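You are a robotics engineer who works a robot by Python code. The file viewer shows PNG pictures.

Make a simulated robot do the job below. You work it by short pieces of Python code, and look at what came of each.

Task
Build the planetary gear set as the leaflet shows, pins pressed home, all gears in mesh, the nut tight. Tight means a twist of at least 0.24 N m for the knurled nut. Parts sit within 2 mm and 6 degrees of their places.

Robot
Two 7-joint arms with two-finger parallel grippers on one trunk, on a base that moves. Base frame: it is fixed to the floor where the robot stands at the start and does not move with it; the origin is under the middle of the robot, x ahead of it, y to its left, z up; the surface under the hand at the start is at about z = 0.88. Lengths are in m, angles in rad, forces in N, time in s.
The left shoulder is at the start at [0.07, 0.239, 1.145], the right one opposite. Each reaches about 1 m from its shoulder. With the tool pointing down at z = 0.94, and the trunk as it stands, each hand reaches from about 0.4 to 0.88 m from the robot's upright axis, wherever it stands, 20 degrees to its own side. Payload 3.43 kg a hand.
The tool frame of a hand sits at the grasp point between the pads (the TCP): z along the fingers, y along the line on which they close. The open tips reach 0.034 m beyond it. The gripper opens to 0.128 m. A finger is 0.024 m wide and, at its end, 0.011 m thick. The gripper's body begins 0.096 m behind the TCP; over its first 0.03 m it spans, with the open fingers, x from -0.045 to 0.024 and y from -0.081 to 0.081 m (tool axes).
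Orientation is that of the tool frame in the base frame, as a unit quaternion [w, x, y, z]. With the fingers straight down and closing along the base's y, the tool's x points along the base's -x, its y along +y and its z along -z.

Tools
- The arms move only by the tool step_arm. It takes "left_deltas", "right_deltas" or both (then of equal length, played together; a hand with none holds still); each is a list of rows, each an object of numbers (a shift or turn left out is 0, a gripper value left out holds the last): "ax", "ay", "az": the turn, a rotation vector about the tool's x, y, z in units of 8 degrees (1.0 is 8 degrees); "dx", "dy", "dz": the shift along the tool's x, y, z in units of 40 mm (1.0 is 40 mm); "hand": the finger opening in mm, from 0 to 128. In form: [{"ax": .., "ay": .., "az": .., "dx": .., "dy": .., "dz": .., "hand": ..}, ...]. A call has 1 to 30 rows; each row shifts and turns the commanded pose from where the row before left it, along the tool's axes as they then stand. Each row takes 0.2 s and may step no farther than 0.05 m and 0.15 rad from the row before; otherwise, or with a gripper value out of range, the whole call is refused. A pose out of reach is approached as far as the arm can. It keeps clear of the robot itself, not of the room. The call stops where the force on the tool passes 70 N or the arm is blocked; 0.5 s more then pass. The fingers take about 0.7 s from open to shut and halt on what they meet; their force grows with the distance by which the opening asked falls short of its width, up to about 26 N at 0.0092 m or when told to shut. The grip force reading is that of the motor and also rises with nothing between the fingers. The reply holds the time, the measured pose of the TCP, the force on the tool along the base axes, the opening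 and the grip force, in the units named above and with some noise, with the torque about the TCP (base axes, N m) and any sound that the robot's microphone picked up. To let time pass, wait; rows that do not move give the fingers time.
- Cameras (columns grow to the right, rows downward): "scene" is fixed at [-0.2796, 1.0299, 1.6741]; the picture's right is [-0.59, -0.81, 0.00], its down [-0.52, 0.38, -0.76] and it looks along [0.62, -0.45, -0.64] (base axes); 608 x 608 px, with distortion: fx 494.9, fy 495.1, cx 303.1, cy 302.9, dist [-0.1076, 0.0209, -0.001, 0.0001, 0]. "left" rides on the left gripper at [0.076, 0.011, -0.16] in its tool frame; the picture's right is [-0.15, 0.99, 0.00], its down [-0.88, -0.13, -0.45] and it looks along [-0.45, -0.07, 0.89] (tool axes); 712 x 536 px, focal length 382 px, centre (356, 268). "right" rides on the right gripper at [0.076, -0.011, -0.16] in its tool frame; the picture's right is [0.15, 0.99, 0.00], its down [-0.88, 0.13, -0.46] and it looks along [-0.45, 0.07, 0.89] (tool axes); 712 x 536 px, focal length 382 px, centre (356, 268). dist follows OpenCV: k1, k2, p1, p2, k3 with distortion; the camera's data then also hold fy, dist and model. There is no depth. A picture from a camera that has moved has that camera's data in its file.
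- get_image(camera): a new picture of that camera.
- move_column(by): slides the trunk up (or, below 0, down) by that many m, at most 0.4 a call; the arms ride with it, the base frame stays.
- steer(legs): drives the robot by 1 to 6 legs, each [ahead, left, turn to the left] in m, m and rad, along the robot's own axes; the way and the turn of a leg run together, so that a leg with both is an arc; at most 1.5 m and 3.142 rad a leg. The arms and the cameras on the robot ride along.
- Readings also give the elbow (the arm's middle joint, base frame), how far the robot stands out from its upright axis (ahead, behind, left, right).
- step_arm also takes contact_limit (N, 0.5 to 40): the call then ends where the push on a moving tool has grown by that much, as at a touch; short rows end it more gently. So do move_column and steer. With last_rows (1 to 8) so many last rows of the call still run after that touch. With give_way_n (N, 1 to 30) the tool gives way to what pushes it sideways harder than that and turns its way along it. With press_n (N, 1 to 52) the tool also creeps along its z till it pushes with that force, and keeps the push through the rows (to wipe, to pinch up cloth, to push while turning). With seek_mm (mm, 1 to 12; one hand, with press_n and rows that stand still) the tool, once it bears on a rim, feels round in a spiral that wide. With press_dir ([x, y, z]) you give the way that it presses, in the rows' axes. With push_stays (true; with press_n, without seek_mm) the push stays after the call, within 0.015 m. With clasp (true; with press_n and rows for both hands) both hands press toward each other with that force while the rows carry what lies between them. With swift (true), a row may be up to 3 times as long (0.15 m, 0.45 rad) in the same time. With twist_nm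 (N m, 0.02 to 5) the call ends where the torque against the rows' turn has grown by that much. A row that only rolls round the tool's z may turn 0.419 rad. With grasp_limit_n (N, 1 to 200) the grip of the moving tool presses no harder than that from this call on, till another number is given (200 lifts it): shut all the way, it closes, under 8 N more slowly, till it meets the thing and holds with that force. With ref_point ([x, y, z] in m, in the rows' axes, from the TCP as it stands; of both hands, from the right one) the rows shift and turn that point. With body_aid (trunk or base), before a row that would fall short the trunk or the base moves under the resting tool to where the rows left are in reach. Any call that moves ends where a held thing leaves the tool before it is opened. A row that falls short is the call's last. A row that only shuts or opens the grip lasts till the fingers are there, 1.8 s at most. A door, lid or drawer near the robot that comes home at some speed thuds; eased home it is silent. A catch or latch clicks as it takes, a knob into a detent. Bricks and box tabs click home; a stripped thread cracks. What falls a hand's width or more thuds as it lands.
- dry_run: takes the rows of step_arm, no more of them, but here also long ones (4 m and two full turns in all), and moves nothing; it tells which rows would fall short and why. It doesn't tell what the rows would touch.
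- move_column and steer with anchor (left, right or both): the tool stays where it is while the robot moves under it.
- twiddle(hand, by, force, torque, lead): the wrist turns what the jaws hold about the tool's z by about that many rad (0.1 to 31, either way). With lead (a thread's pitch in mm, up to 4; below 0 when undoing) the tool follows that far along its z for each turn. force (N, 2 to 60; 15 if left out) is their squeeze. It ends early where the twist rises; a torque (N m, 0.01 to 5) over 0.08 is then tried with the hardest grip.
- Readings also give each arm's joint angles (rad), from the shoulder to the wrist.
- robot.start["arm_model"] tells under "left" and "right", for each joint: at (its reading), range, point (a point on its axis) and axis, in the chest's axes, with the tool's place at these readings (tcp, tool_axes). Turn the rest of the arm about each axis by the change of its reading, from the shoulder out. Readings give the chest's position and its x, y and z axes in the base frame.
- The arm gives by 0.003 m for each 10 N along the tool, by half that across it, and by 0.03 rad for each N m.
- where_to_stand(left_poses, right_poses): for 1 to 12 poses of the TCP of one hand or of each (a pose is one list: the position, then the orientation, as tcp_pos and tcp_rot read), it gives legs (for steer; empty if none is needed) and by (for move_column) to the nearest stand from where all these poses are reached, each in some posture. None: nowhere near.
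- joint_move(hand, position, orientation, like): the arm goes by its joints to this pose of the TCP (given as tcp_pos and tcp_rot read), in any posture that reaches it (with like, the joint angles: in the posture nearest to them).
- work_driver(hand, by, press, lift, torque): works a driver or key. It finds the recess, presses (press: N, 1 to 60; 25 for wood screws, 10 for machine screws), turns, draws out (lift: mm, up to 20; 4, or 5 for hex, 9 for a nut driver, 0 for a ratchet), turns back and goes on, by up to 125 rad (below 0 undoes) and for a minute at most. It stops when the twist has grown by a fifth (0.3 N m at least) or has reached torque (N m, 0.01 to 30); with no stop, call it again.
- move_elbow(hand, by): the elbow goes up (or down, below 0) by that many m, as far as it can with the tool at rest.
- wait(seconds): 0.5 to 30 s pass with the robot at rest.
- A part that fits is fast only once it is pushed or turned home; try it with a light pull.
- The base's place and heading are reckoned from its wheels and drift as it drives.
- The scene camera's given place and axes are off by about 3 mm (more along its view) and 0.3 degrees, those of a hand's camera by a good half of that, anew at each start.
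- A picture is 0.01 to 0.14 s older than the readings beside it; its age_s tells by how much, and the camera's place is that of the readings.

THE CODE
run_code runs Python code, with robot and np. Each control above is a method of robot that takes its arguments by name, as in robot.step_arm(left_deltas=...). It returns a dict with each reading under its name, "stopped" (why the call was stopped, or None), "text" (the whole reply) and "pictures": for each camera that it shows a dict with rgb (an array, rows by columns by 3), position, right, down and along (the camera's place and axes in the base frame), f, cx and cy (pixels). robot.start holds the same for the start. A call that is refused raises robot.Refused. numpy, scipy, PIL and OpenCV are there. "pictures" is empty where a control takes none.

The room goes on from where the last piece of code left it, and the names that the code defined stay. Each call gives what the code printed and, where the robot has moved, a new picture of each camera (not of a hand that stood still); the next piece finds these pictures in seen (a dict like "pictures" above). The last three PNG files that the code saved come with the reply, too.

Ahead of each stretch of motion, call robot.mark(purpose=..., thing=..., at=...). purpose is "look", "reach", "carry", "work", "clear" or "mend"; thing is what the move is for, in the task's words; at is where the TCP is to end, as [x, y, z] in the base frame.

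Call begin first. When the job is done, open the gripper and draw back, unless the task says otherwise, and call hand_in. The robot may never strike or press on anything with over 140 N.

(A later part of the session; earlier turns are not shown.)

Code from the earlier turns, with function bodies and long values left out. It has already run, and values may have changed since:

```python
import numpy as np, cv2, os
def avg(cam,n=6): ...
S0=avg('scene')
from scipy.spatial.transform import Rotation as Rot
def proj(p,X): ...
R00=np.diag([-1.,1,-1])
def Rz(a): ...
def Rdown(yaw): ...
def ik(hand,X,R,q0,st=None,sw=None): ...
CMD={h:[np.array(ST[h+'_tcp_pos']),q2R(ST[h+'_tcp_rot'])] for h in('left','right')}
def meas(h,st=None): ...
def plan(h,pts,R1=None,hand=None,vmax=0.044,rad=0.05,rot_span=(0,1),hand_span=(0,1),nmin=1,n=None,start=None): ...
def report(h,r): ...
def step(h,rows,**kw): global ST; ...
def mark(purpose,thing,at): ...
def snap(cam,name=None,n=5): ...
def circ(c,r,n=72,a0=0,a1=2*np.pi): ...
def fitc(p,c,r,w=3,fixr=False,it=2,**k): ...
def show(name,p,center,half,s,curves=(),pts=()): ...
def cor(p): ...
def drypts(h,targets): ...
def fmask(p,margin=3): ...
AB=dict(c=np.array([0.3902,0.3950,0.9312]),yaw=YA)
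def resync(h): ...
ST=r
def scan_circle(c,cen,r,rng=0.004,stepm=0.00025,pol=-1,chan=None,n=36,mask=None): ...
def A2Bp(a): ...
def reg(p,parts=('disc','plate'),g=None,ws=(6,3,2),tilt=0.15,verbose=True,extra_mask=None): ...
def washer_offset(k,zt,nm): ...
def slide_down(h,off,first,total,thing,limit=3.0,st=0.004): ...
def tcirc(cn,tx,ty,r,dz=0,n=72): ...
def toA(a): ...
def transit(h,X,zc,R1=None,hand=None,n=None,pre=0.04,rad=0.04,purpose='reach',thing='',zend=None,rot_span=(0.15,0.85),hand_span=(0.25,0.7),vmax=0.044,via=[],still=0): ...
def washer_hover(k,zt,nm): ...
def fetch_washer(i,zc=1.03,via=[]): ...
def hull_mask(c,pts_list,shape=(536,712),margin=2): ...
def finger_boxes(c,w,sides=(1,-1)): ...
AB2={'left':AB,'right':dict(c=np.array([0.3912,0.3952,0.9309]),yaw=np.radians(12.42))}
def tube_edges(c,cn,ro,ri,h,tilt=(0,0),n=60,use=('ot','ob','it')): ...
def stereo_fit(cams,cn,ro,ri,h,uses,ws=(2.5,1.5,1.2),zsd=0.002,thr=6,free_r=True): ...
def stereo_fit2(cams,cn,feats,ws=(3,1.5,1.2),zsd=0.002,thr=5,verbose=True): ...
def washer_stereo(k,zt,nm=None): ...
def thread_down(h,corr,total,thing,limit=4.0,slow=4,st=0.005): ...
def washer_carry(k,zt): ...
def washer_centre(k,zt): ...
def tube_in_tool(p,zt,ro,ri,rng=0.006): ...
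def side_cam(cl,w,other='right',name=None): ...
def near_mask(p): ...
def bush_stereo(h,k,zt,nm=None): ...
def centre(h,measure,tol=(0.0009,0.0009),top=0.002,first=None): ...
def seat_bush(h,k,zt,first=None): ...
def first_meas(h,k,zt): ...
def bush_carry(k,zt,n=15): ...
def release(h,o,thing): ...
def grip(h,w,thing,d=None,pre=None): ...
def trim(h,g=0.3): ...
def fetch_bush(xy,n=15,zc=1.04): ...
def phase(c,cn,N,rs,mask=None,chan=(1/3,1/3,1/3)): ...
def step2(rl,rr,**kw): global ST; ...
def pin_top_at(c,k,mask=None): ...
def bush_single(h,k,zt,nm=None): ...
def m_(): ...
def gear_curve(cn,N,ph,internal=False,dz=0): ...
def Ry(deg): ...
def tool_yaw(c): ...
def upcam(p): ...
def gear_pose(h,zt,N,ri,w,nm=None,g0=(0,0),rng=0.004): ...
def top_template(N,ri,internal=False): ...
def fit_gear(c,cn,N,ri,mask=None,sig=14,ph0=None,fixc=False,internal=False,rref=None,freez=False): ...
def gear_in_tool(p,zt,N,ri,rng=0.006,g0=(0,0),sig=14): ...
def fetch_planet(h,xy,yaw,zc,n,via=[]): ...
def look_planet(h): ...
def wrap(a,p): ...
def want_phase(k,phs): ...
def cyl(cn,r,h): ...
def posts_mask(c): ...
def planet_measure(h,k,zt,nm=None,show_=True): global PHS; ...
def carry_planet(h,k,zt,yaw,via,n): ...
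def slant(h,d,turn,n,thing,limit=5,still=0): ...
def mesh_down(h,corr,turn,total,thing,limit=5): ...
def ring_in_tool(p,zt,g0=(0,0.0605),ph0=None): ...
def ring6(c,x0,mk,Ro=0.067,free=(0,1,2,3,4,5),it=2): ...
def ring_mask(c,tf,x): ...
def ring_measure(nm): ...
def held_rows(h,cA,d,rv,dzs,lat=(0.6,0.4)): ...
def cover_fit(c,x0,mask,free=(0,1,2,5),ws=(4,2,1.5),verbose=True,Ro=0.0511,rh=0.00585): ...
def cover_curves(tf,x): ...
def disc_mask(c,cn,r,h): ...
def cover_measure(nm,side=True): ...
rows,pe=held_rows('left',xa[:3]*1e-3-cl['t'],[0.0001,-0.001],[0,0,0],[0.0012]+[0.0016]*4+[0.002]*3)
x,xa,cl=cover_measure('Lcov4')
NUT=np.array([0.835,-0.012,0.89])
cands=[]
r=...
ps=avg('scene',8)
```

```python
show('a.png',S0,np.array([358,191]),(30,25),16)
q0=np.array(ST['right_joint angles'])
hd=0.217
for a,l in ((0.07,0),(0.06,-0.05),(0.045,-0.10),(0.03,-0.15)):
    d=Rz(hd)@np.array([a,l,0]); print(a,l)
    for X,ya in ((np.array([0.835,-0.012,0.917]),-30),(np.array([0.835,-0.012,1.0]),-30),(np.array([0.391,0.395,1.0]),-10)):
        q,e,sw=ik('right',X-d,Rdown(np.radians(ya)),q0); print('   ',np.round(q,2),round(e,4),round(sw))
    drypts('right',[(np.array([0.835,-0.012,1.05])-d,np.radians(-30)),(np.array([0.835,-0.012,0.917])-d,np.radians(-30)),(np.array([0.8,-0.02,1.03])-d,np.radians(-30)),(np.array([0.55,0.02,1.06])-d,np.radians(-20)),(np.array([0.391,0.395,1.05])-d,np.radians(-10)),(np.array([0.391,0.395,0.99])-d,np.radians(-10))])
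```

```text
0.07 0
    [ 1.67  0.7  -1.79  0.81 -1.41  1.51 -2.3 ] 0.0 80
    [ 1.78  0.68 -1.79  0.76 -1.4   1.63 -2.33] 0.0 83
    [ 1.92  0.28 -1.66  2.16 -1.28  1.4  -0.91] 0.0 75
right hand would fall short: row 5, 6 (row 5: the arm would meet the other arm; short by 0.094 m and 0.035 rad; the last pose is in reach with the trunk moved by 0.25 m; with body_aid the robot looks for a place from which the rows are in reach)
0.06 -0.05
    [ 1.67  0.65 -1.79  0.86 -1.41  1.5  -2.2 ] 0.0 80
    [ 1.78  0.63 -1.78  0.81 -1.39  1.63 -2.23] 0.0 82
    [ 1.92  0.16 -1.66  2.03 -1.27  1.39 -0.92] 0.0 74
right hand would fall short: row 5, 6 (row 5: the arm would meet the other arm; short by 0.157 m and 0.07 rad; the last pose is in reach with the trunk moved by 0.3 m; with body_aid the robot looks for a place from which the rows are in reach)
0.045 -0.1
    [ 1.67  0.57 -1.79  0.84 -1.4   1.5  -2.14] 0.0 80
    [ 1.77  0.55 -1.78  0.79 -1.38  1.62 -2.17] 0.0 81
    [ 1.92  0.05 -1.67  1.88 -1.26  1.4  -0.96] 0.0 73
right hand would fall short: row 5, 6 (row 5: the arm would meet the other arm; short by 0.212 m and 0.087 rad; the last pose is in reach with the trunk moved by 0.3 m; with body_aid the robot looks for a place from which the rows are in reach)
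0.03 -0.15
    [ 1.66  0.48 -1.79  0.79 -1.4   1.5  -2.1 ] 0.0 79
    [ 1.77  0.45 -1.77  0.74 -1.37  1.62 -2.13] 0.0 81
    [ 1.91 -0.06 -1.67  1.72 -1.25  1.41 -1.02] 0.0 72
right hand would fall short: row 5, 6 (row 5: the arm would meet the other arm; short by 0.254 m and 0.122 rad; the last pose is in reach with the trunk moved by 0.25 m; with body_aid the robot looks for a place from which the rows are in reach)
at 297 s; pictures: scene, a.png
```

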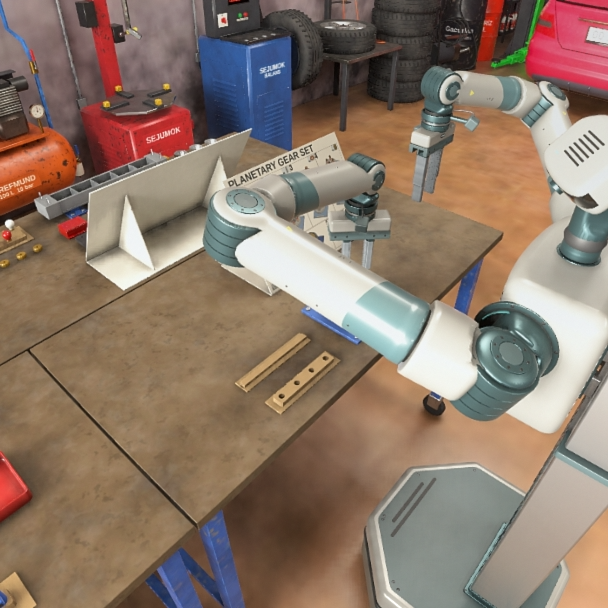

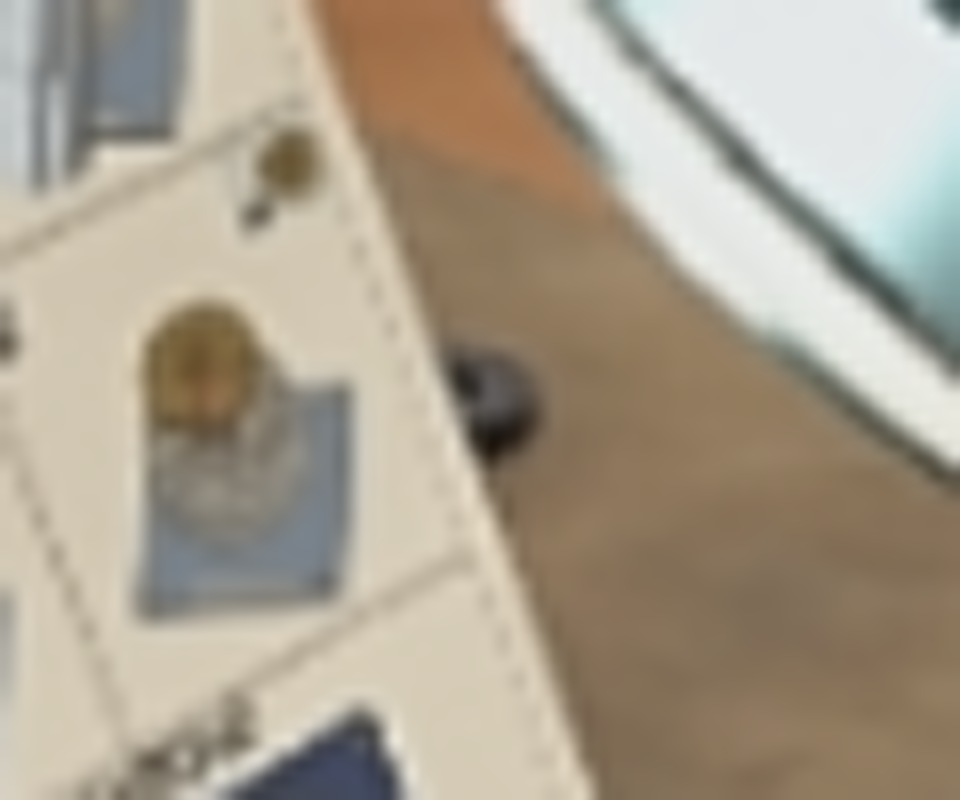

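```python
release('left',44,'cover')
X=A2Bp(np.array([0.045,0.295,0.20])); mark('clear','cover',X); p=CMD['left'][0].copy()
rows,_=plan('left',[[p[0],p[1],1.07],X],R1=Rdown(AB['yaw']+np.radians(-44)),rad=0.04,rot_span=(0.25,1),n=12)
print(robot.dry_run(left_deltas=rows)['text'])
step('left',rows)
q=snap('right','Rcov5'); q['open']=0.05; cr=reg(q,g=AB2['right'],tilt=0.1)
xr,tf,e=cover_fit(cr,[0.3,-0.3,28.5,0,0,0],fmask(q,2))
show('a.png',cr,[0,0,0.02],(100,95),5.5,cover_curves(tf,xr)+[circ([0,0,0.051],0.005)])
p=snap('left','Lcov5'); p['open']=0.044; cl=reg(p,g=AB2['left'],tilt=0.1)
xl,tf,e=cover_fit(cl,[0.3,-0.3,28.5,0,0,0],fmask(p,2))
show('b.png',cl,[0,0,0.02],(80,80),6.5,[])
```

```text
t=298.1 left stopped=None pos=[0.3913 0.3951 0.9992] err_mm=[ 0.4  0.3 -0.2] rot_err_deg=[-0.14 -0.08  0.44] F=[0.1, -0.3, 0.4] T=[0.02, 0.01, -0.01] open=0.0434 grip=0.2
   | left joints allow a turn about the tool's z of: [3.84, -2.967]
every row is in reach
t=301.6 left stopped=None pos=[0.3684 0.6947 1.1285] err_mm=[-1.98  1.75 -2.5 ] rot_err_deg=[-0.25 -0.05  0.18] F=[0.6, -0.4, 0.2] T=[0.03, 0.0, -0.03] open=0.0434 grip=0.1
   | left joints allow a turn about the tool's z of: [3.316, -2.793]
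carrier [392.02 394.91 931.02] yaw 12.42 tilt [ 0.   -0.01] | tool in A [  -7.2  -263.58  188.06] {'disc': (48, 0.11, 0.13), 'plate': (56, -0.02, 0.11)}
  cover [ 0.14 -0.69 29.16  0.    0.    0.18] [-0.02 -0.37] [(120, 0.14), (24, 0.16), (24, 0.17), (24, 0.23), (24, 0.17)]
carrier [390.56 396.76 932.8 ] yaw 12.42 tilt [0.01 0.  ] | tool in A [ 41.66 296.17 195.29] {'disc': (30, 0.12, 0.12), 'plate': (30, -0.09, 0.12)}
  cover [ 0.18 -2.69 26.69  0.    0.    0.28] [-0.07 -0.16] [(42, 0.18), (6, 0.21), (24, 0.13), (24, 0.25), (15, 0.21)]
at 302 s; pictures: scene, left, a.png, b.png
```

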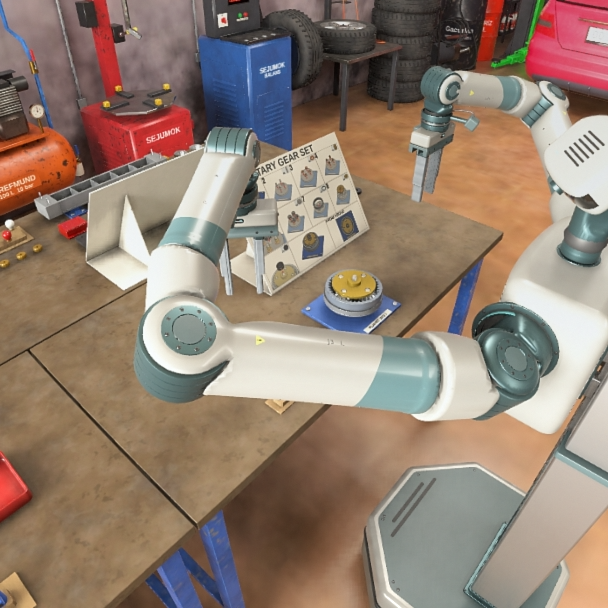

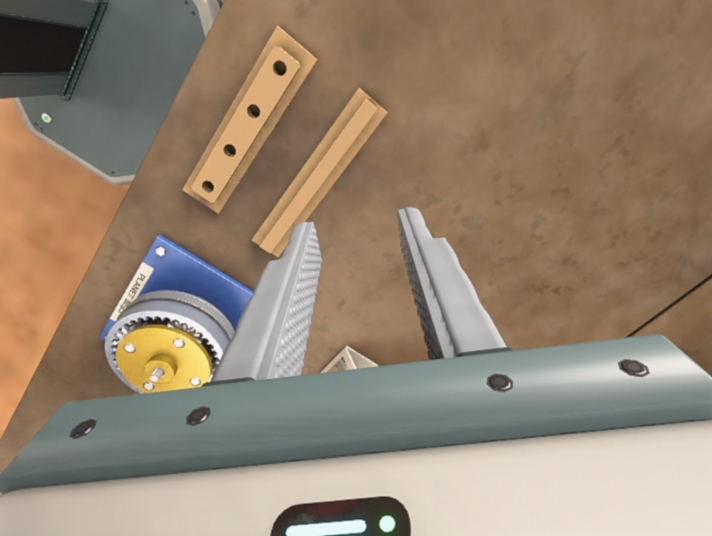

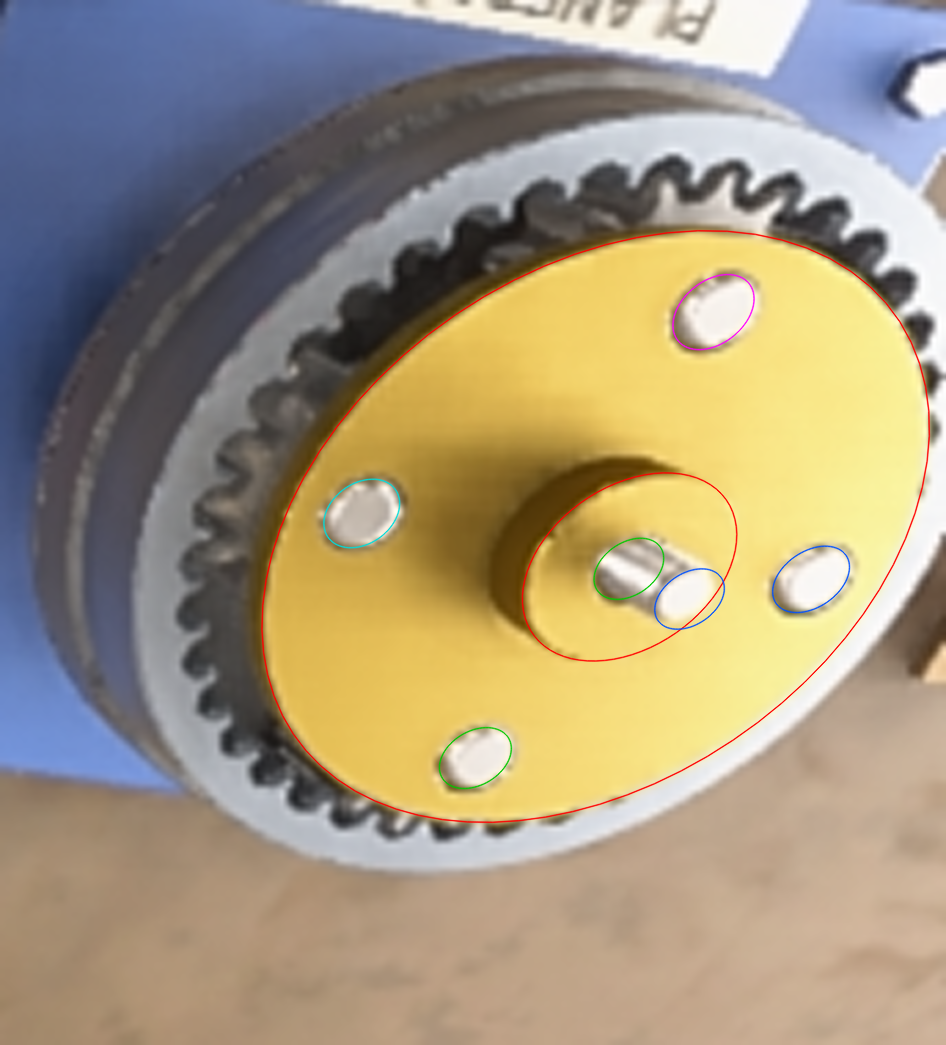

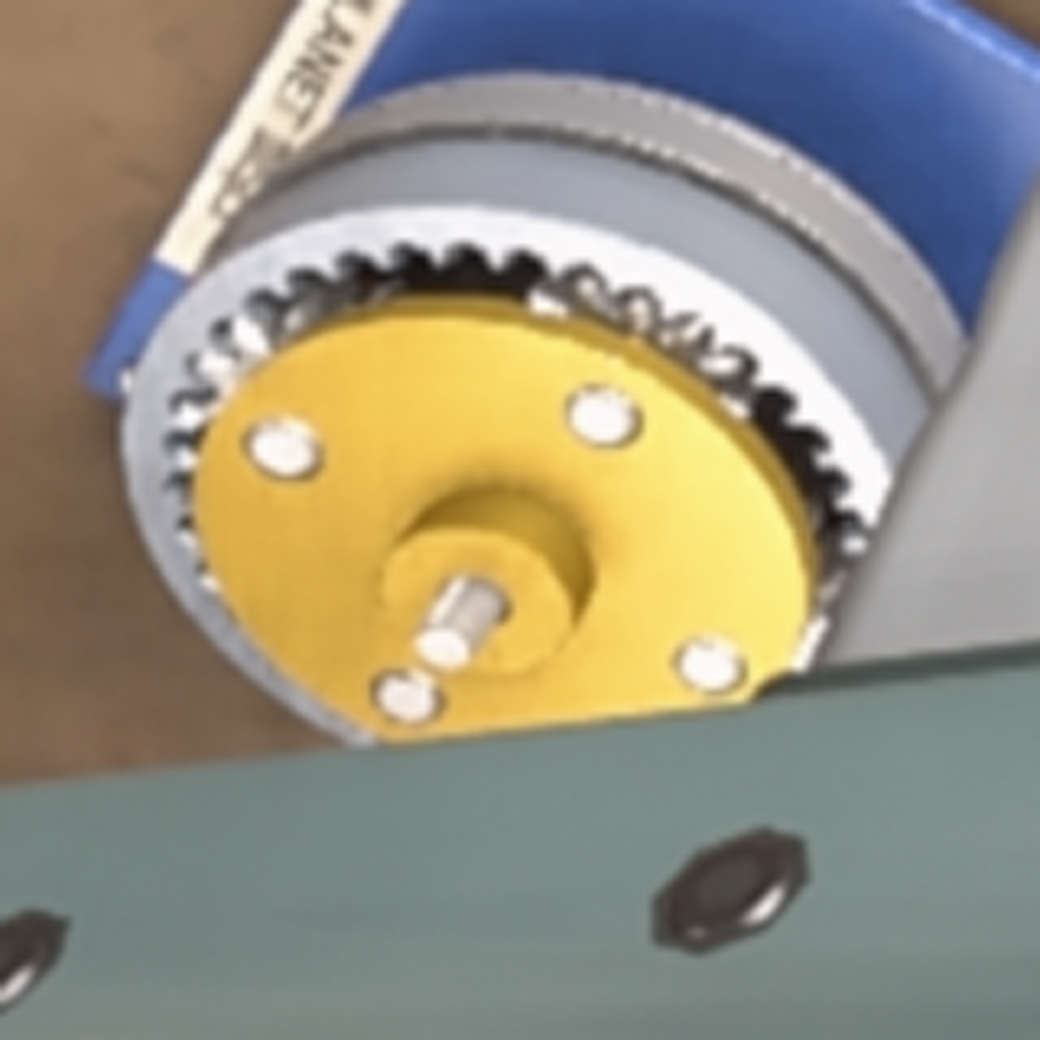

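```python
d=Rz(0.217)@np.array([0.055,-0.07,0])
mark('reach','knurled nut',meas('right')[0]+d)
old={h:meas(h) for h in CMD}; b0=ST['robot x, y, heading']
r=robot.steer(legs=[[0.055,-0.07,0.0]]); ST=r; print(r['text'])
b1=r['robot x, y, heading']; Q=Rz(b1[2]-b0[2])
for h in CMD:
    CMD[h][0]=Q@(CMD[h][0]-[b0[0],b0[1],0])+[b1[0],b1[1],0]; CMD[h][1]=Q@CMD[h][1]; report(h,r)
q=snap('right','Rstep'); q['open']=0.05; cr=reg(q,g=AB2['right'],tilt=0.1,ws=(8,5,3,2))
p=snap('left','Lstep'); p['open']=0.044; cl=reg(p,g=AB2['left'],tilt=0.1,ws=(8,5,3,2))
show('a.png',cl,[0,0,0.02],(110,100),5,[circ([0,0,0],0.07),circ([0,0,0.029],0.051),circ([0,0,0.051],0.005)])
```

```text
time_s: 303.5
left_tcp_pos: [0.4348, 0.6362, 1.1287]
left_tcp_rot: [0.003, 0.269, 0.963, -0.002]
left_wrist_force: [-0.5, 0.2, -0.7]
left_torque: [-0.03, -0.02, -0.01]
left_opening: 0.0434
left_grip_force: 0.2
left_joint angles: [2.04, 0.925, -1.576, 1.911, 1.967, -1.812, 0.274]
left_elbow: [0.1864, 0.8519, 1.2686]
right_tcp_pos: [0.5087, 0.0779, 1.1205]
right_tcp_rot: [0.004, -0.11, 0.994, 0.002]
right_wrist_force: [0.6, -0.3, 0.4]
right_torque: [0.02, 0.0, 0.02]
right_opening: 0.0504
right_grip_force: 0.1
right_joint angles: [2.061, 0.918, -1.562, 2.082, -1.119, 1.758, -1.937]
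right_elbow: [0.4286, -0.245, 1.277]
trunk travel left (down, up): [-0.624, 0.316]
robot x, y, heading: [-0.0095, 0.2361, 0.214]
stands out: [0.581, 0.299, 0.635, 0.629]
chest position: [-0.0047, 0.2364, 1.1422]
chest axes: [[0.9768, 0.214, -0.003], [-0.214, 0.9768, -0.0006], [0.0029, 0.0012, 1.0]]
t=303.5 left stopped=None pos=[0.4348 0.6362 1.1287] err_mm=[-7.48  0.61 -2.3 ] rot_err_deg=[-0.31 -0.27  0.46] F=[-0.5, 0.2, -0.7] T=[-0.03, -0.02, -0.01] open=0.0434 grip=0.2
t=303.5 right stopped=None pos=[0.5087 0.0779 1.1205] err_mm=[-1.53  0.46  0.5 ] rot_err_deg=[ 0.28 -0.43  0.3 ] F=[0.6, -0.3, 0.4] T=[0.02, 0.0, 0.02] open=0.0504 grip=0.1
carrier [392.45 393.94 931.78] yaw 12.52 tilt [ 0.01 -0.03] | tool in A [  45.51 -333.63  188.54] {'disc': (24, 0.35, 0.35), 'plate': (57, -0.12, 0.13)}
carrier [391.25 392.88 932.31] yaw 12.53 tilt [ 0.01 -0.01] | tool in A [ 95.4  227.55 196.41] {'disc': (56, 0.12, 0.12), 'plate': (39, -0.12, 0.12)}
at 303 s; pictures: scene, right, left, a.png
```

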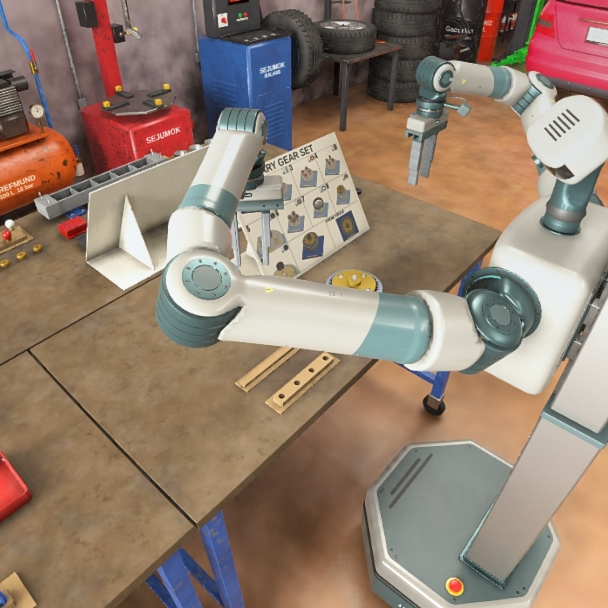

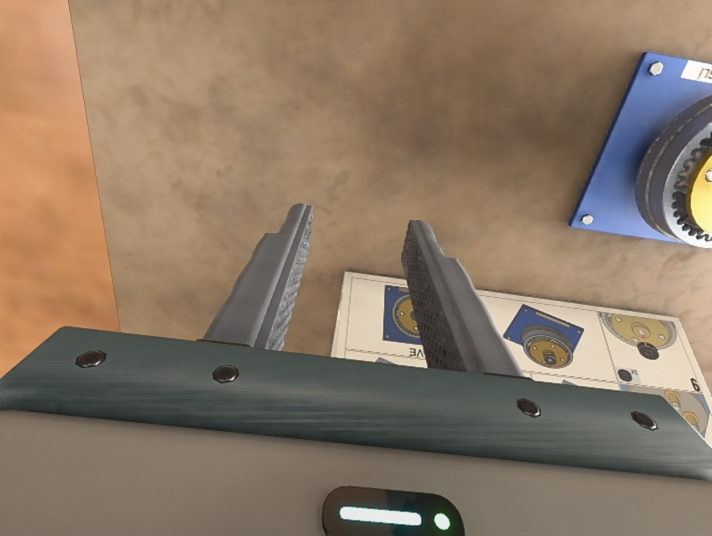

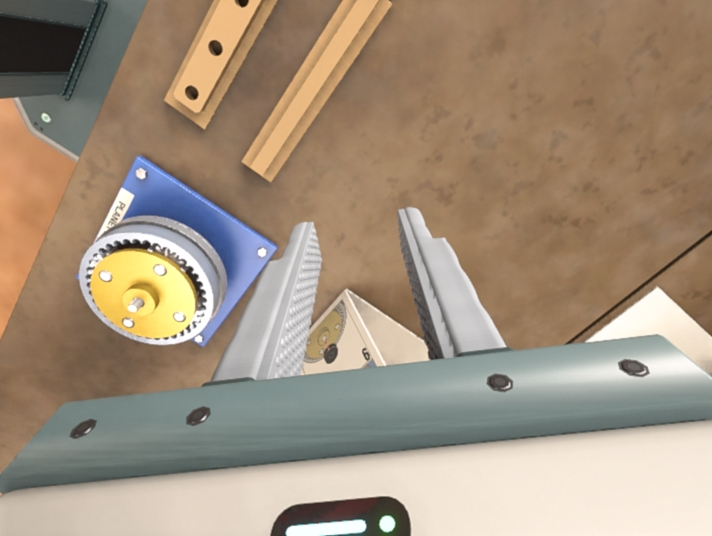

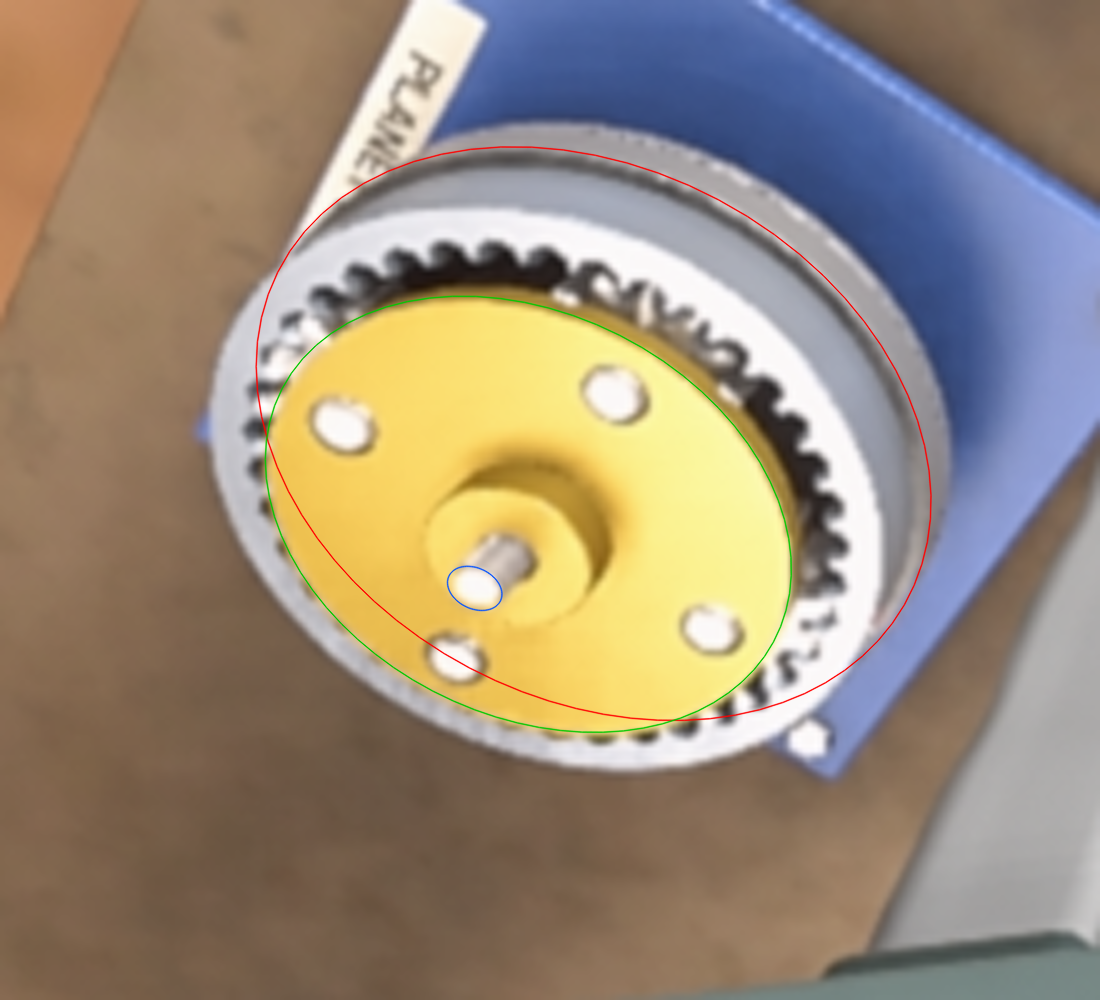

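```python
for h in AB2: AB2[h]=dict(c=AB2[h]['c']+[0.0006,-0.0012,0],yaw=AB2[h]['yaw'])
trim('right',0.5)
X=np.array([0.835,-0.012,0.975]); mark('reach','knurled nut',X)
rows,_=plan('right',[A2Bp([0.14,-0.47,0.14]),[X[0],X[1],1.02],X],R1=Rdown(np.radians(-30)),hand=50,rad=0.05,rot_span=(0,0.7),n=15)
print(robot.dry_run(right_deltas=rows)['text'])
step('right',rows)
p=snap('right','Rnut0'); p['open']=0.05; c=cor(p); print(c['t'])
show('a.png',c,[0.835,-0.012,0.893],(60,60),8,[circ([0.835,-0.012,0.893],0.016)])
```

```text
every row is in reach
t=306.9 right stopped=None pos=[ 0.8374 -0.0084  0.9757] err_mm=[2.4 3.6 0.7] rot_err_deg=[ 0.16 -0.28  0.34] F=[0.0, 0.5, 0.9] T=[0.0, 0.02, -0.01] open=0.0504 grip=0.0
   | right joints allow a turn about the tool's z of: [5.236, -0.698]
[ 0.8373 -0.0091  0.9759]
at 307 s; pictures: scene, right, a.png
```

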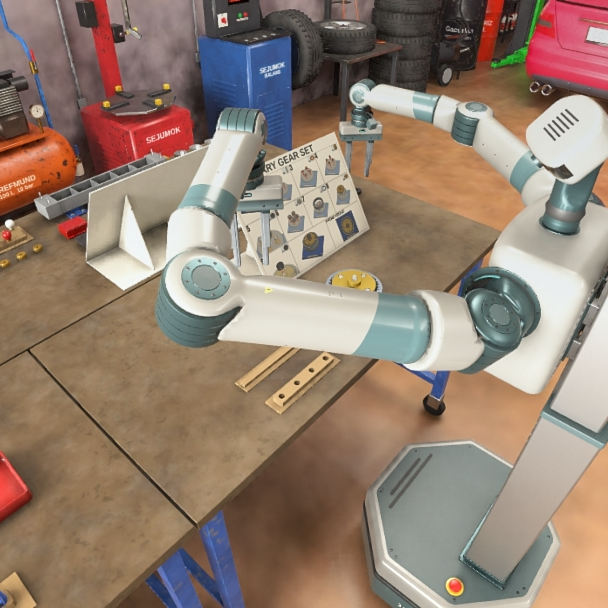

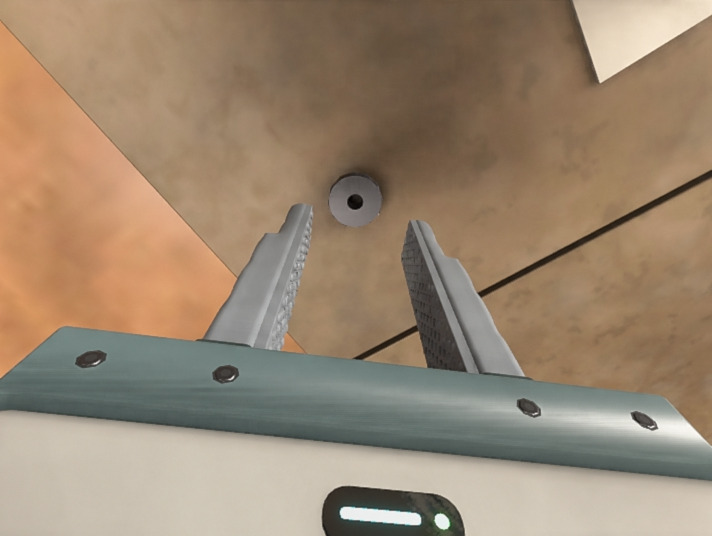

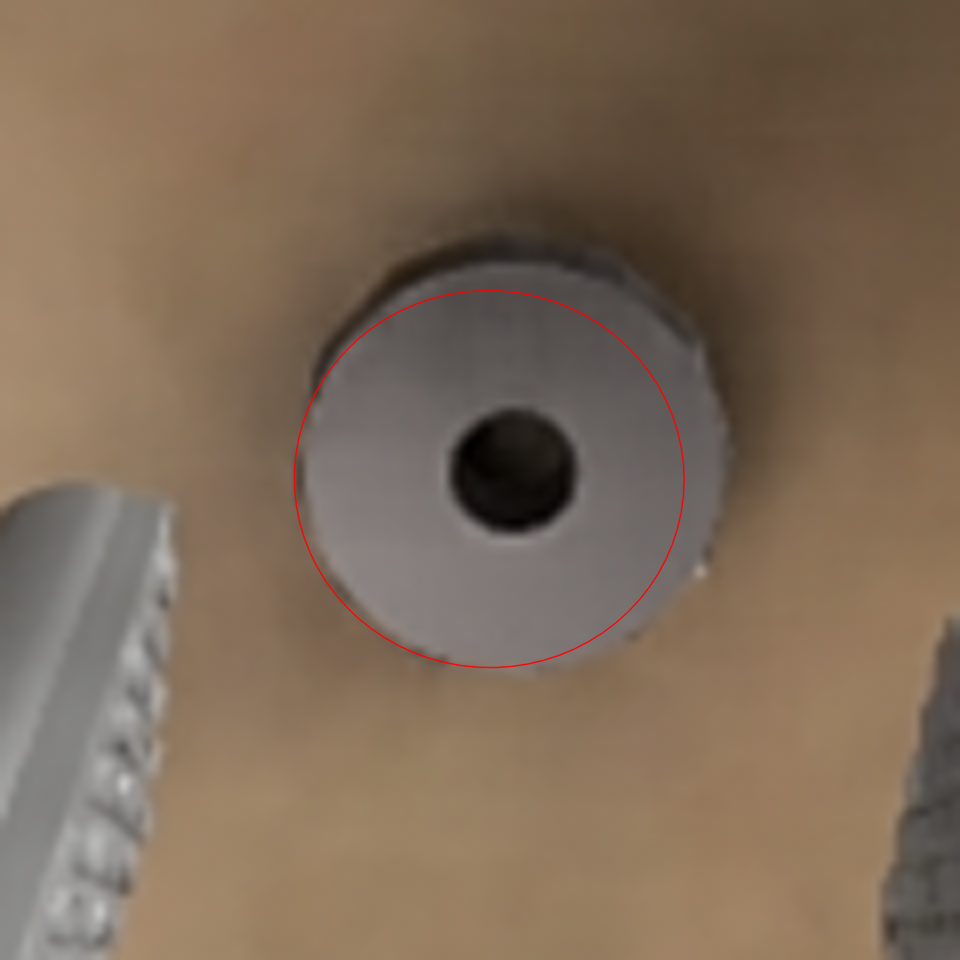

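```python
for z in (0.890,0.892,0.894):
    g=scan_circle(c,[0.835,-0.011,z],0.0052,rng=0.004,stepm=0.0005,pol=1); f=fitc(c,g,0.0052,w=2,pol=1); o=fitc(c,f['c'],0.0175,w=2,chan=(1,0,-1),a0=-1.9,a1=1.0)
    print(z,f['c'],f['r'],o['c'],o['r'])
    if z==0.892: NUT=f['c'].copy()
X=np.r_[NUT[:2],0.9178]; mark('reach','knurled nut',X)
rows,_=plan('right',[[X[0],X[1],0.945],X],n=6,rad=0.015)
step('right',rows+[dict(dz=0)])
p=snap('right','Rnut1'); p['open']=0.05; c1=cor(p); print(c1['t'])
for z in (0.890,0.892,0.894):
    g=scan_circle(c1,[NUT[0],NUT[1],z],0.0052,rng=0.004,stepm=0.0005,pol=1); f=fitc(c1,g,0.0052,w=2,pol=1); print(z,f['c'],f['r'],np.round(R00@c1['R'].T@(f['c']-c1['t'])*1e3,2))
    if z==0.892: fn=f
cb=fn['c']*[1,1,0]+[0,0,0.8805]
show('a.png',c1,fn['c'],(60,60),8,[circ(fn['c'],fn['r']),circ(fn['c'],0.0175),circ(cb,0.0175)])
```

```text
0.89 [ 0.8356 -0.0101  0.89  ] 0.005254057186360626 [ 0.8356 -0.0102  0.89  ] 0.017643530853733873
0.892 [ 0.8351 -0.0099  0.892 ] 0.005208429449345478 [ 0.835  -0.0099  0.892 ] 0.017494046032922102
0.894 [ 0.8345 -0.0096  0.894 ] 0.005166588068738731 [ 0.8345 -0.0097  0.894 ] 0.017348299606616772
t=308.5 right stopped=None pos=[ 0.8357 -0.0057  0.9188] err_mm=[0.64 4.17 1.  ] rot_err_deg=[ 0.13 -0.39  0.34] F=[0.8, -0.3, -0.2] T=[0.02, -0.01, 0.03] open=0.0504 grip=0.1
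   | right joints allow a turn about the tool's z of: [5.236, -0.698]
[ 0.8362 -0.0064  0.9186]
0.89 [ 0.8348 -0.0096  0.89  ] 0.005315982470853345 [  0.26  -3.63 -28.54]
0.892 [ 0.834  -0.0093  0.892 ] 0.005260470600126083 [ -0.55  -3.72 -26.53]
0.894 [ 0.8333 -0.009   0.894 ] 0.005203156977053394 [ -1.37  -3.82 -24.53]
at 309 s; pictures: scene, right, a.png
```

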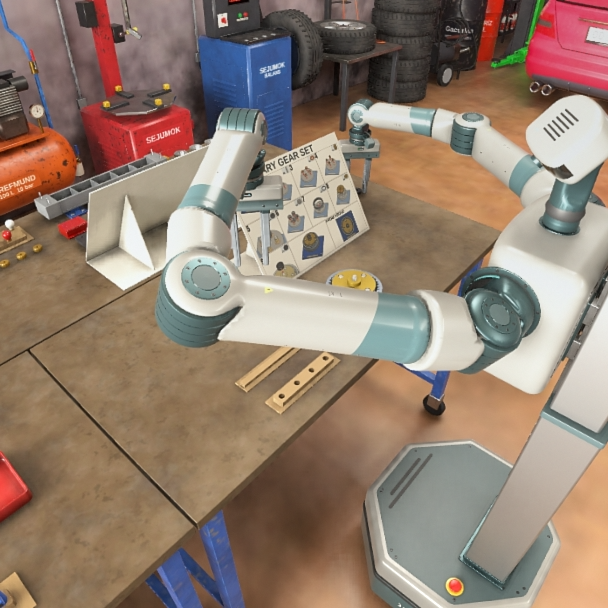

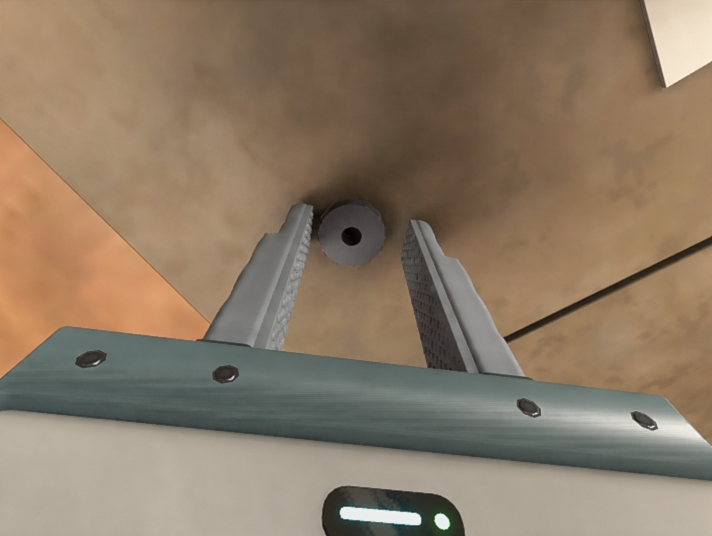

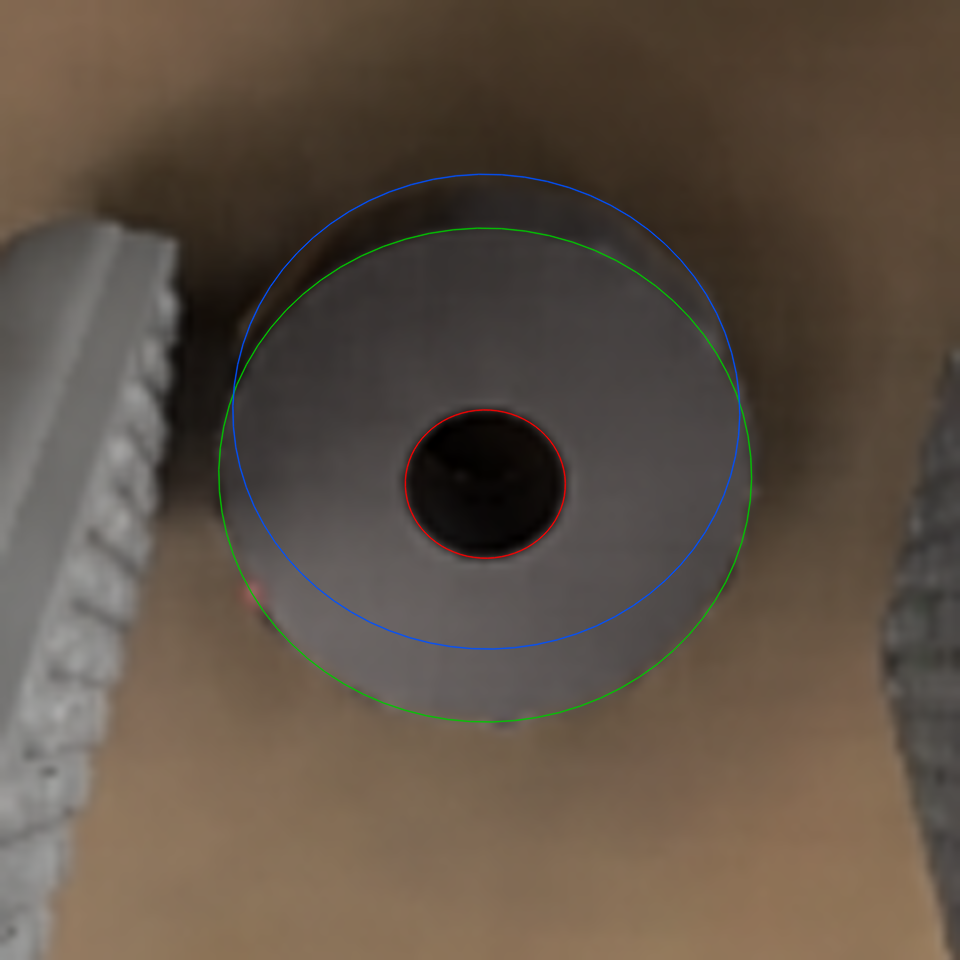

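```python
d=R00.T@np.array([-0.0002,-0.0034,-0.0016]); mark('reach','knurled nut',np.r_[NUT[:2],0.917])
step('right',[dict(dx=d[0]/0.04,dy=d[1]/0.04,dz=d[2]/0.04,hand=46),dict(hand=42),dict(hand=0)])
def nut_in_tool(p,zt):
    uc=upcam(p); g=scan_circle(uc,[0,0,-zt],0.0052,rng=0.004,stepm=0.0005,pol=0); f=fitc(uc,g,0.0052,w=2,pol=0); return f,uc
p=snap('right','Rnut2'); p['open']=0.036; c1=cor(p); ztn=c1['t'][2]-0.8915; f,uc=nut_in_tool(p,ztn); print(c1['t'],ztn,np.round(f['c']*1e3,2),f['r']); NIN=f['c'].copy()
show('a.png',uc,f['c'],(60,60),8,[circ(f['c'],f['r']),circ(f['c'],0.0175)])
```

```text
t=310.7 right stopped=None pos=[ 0.8354 -0.0088  0.9167] err_mm=[2.21 3.91 0.5 ] rot_err_deg=[ 0.05 -0.25  0.34] F=[-0.5, 0.2, -0.5] T=[0.02, -0.03, 0.01] open=0.035 grip=26.1
   | right joints allow a turn about the tool's z of: [5.236, -0.698]
[ 0.8344 -0.0096  0.9173] 0.02577880856427517 [ -0.01   0.07 -25.78] 0.005281448599452708
at 311 s; pictures: scene, right, a.png
```

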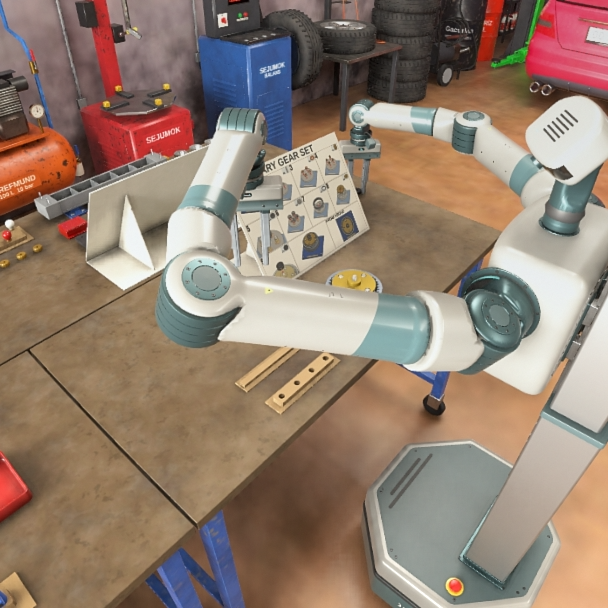

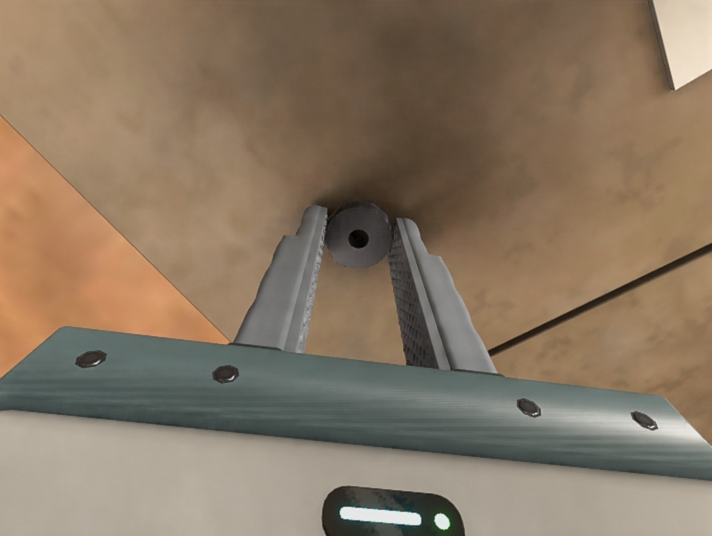

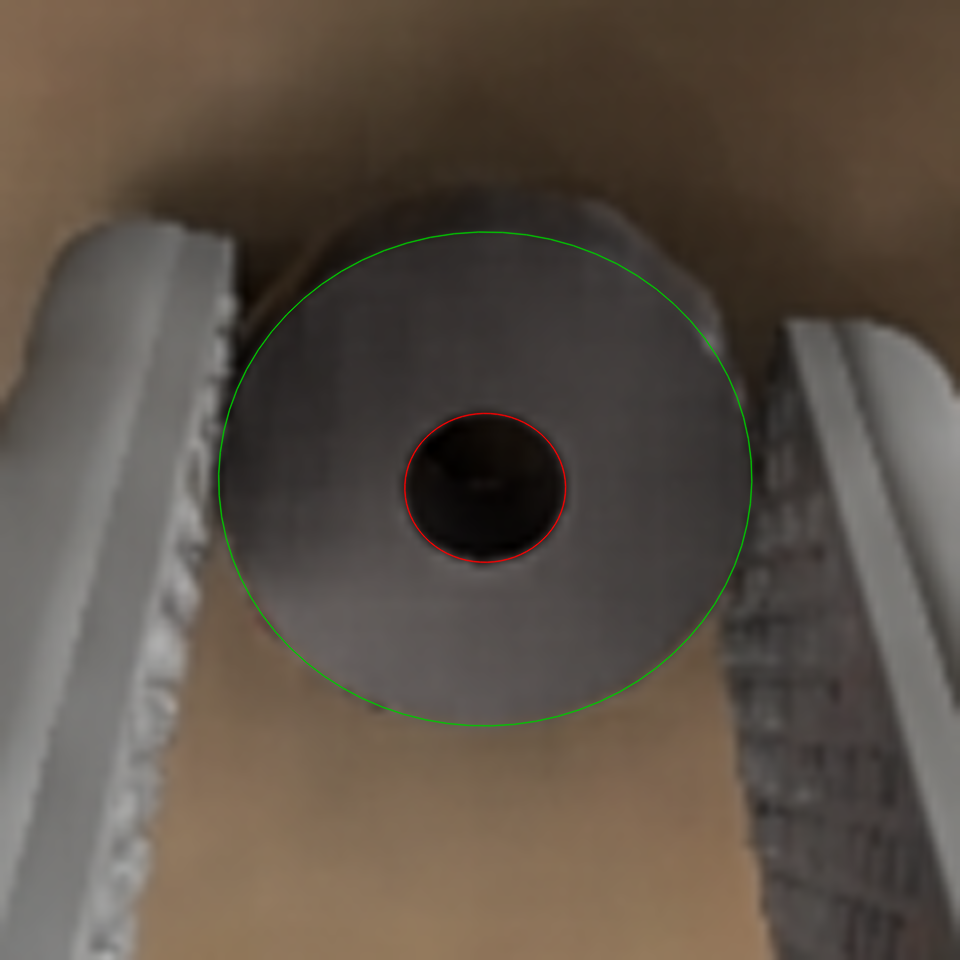

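```python
X=AB2['right']['c']+[0,0,0.051+0.007+0.037]; mark('carry','knurled nut',X); p=CMD['right'][0].copy()
rows,_=plan('right',[[p[0]-0.005,p[1],1.01],A2Bp([0.06,-0.45,0.125]),[X[0],X[1],1.058],X],R1=Rdown(AB['yaw']+np.radians(10)),rad=0.06,rot_span=(0.35,0.9),n=28)
print(len(rows),robot.dry_run(right_deltas=rows)['text'])
step('right',rows+[dict(dz=0)]*2)
def nut_measure(nm):
    p=snap('right',nm); p['open']=0.036; f,uc=nut_in_tool(p,ztn)
    c0=reg(p,g=AB2['right'],verbose=False,ws=(5,))
    cr=reg(p,g=AB2['right'],extra_mask=disc_mask(c0,[0.0003,-0.0004,0.0205],0.0672,0.0205))
    cn=cr['t']+cr['R']@R00.T@f['c']; n=-cr['R'][:,2]
    print('nut in tool',np.round(f['c']*1e3,2),'top in A',np.round(cn*1e3,2),'lean',np.round(np.degrees(n[:2]),2))
    xr,tf,e=cover_fit(cr,[0.2,-0.3,29,0,0,0],fmask(p,2)|disc_mask(cr,cn,0.019,0.012),ws=(3,2))
    cur=[circ(cn,0.0052),circ(cn,0.0178),circ(cn-[0,0,0.011],0.0178),circ([0,0,0.051],0.005),circ([0,0,0.039],0.016)]
    show('a.png',cr,cn,(70,70),7,cur)
    q=snap('left',nm+'L'); q['open']=0.044; c0=reg(q,g=AB2['left'],verbose=False,ws=(4,))
    cl=reg(q,g=AB2['left'],extra_mask=hull_mask(c0,finger_boxes(cr,0.036)),tilt=0.1,verbose=False)
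    show('b.png',cl,cn-[0,0,0.012],(40,40),12,cur); show('c.png',cl,cn-[0,0,0.012],(40,40),12)
    return cn,cr,cl
cn,cr,cl=nut_measure('Rnut3')
```

```text
28 every row is in reach
t=317.2 right stopped=None pos=[0.3904 0.3927 1.0269] err_mm=[-1.4 -1.3  1. ] rot_err_deg=[ 0.31 -0.4   0.34] F=[0.3, -0.5, -0.1] T=[0.0, 0.03, 0.01] open=0.035 grip=25.9
   | right joints allow a turn about the tool's z of: [5.411, -1.571]
carrier [391.79 393.34 929.35] yaw 12.36 tilt [-0.07 -0.11] | tool in A [-1.08  0.12 97.43] {'disc': (36, -0.13, 0.23), 'plate': (57, -0.01, 0.12)}
nut in tool [ -0.08   0.06 -25.78] top in A [-1.02  0.32 71.65] lean [-0.34 -0.35]
  cover [ 0.11 -0.21 31.33  0.    0.    0.18] [-0.11 -0.49] [(86, 0.16), (13, 0.1), (24, 0.11), (24, 0.12)]
at 317 s; pictures: scene, right, a.png, b.png, c.png
```

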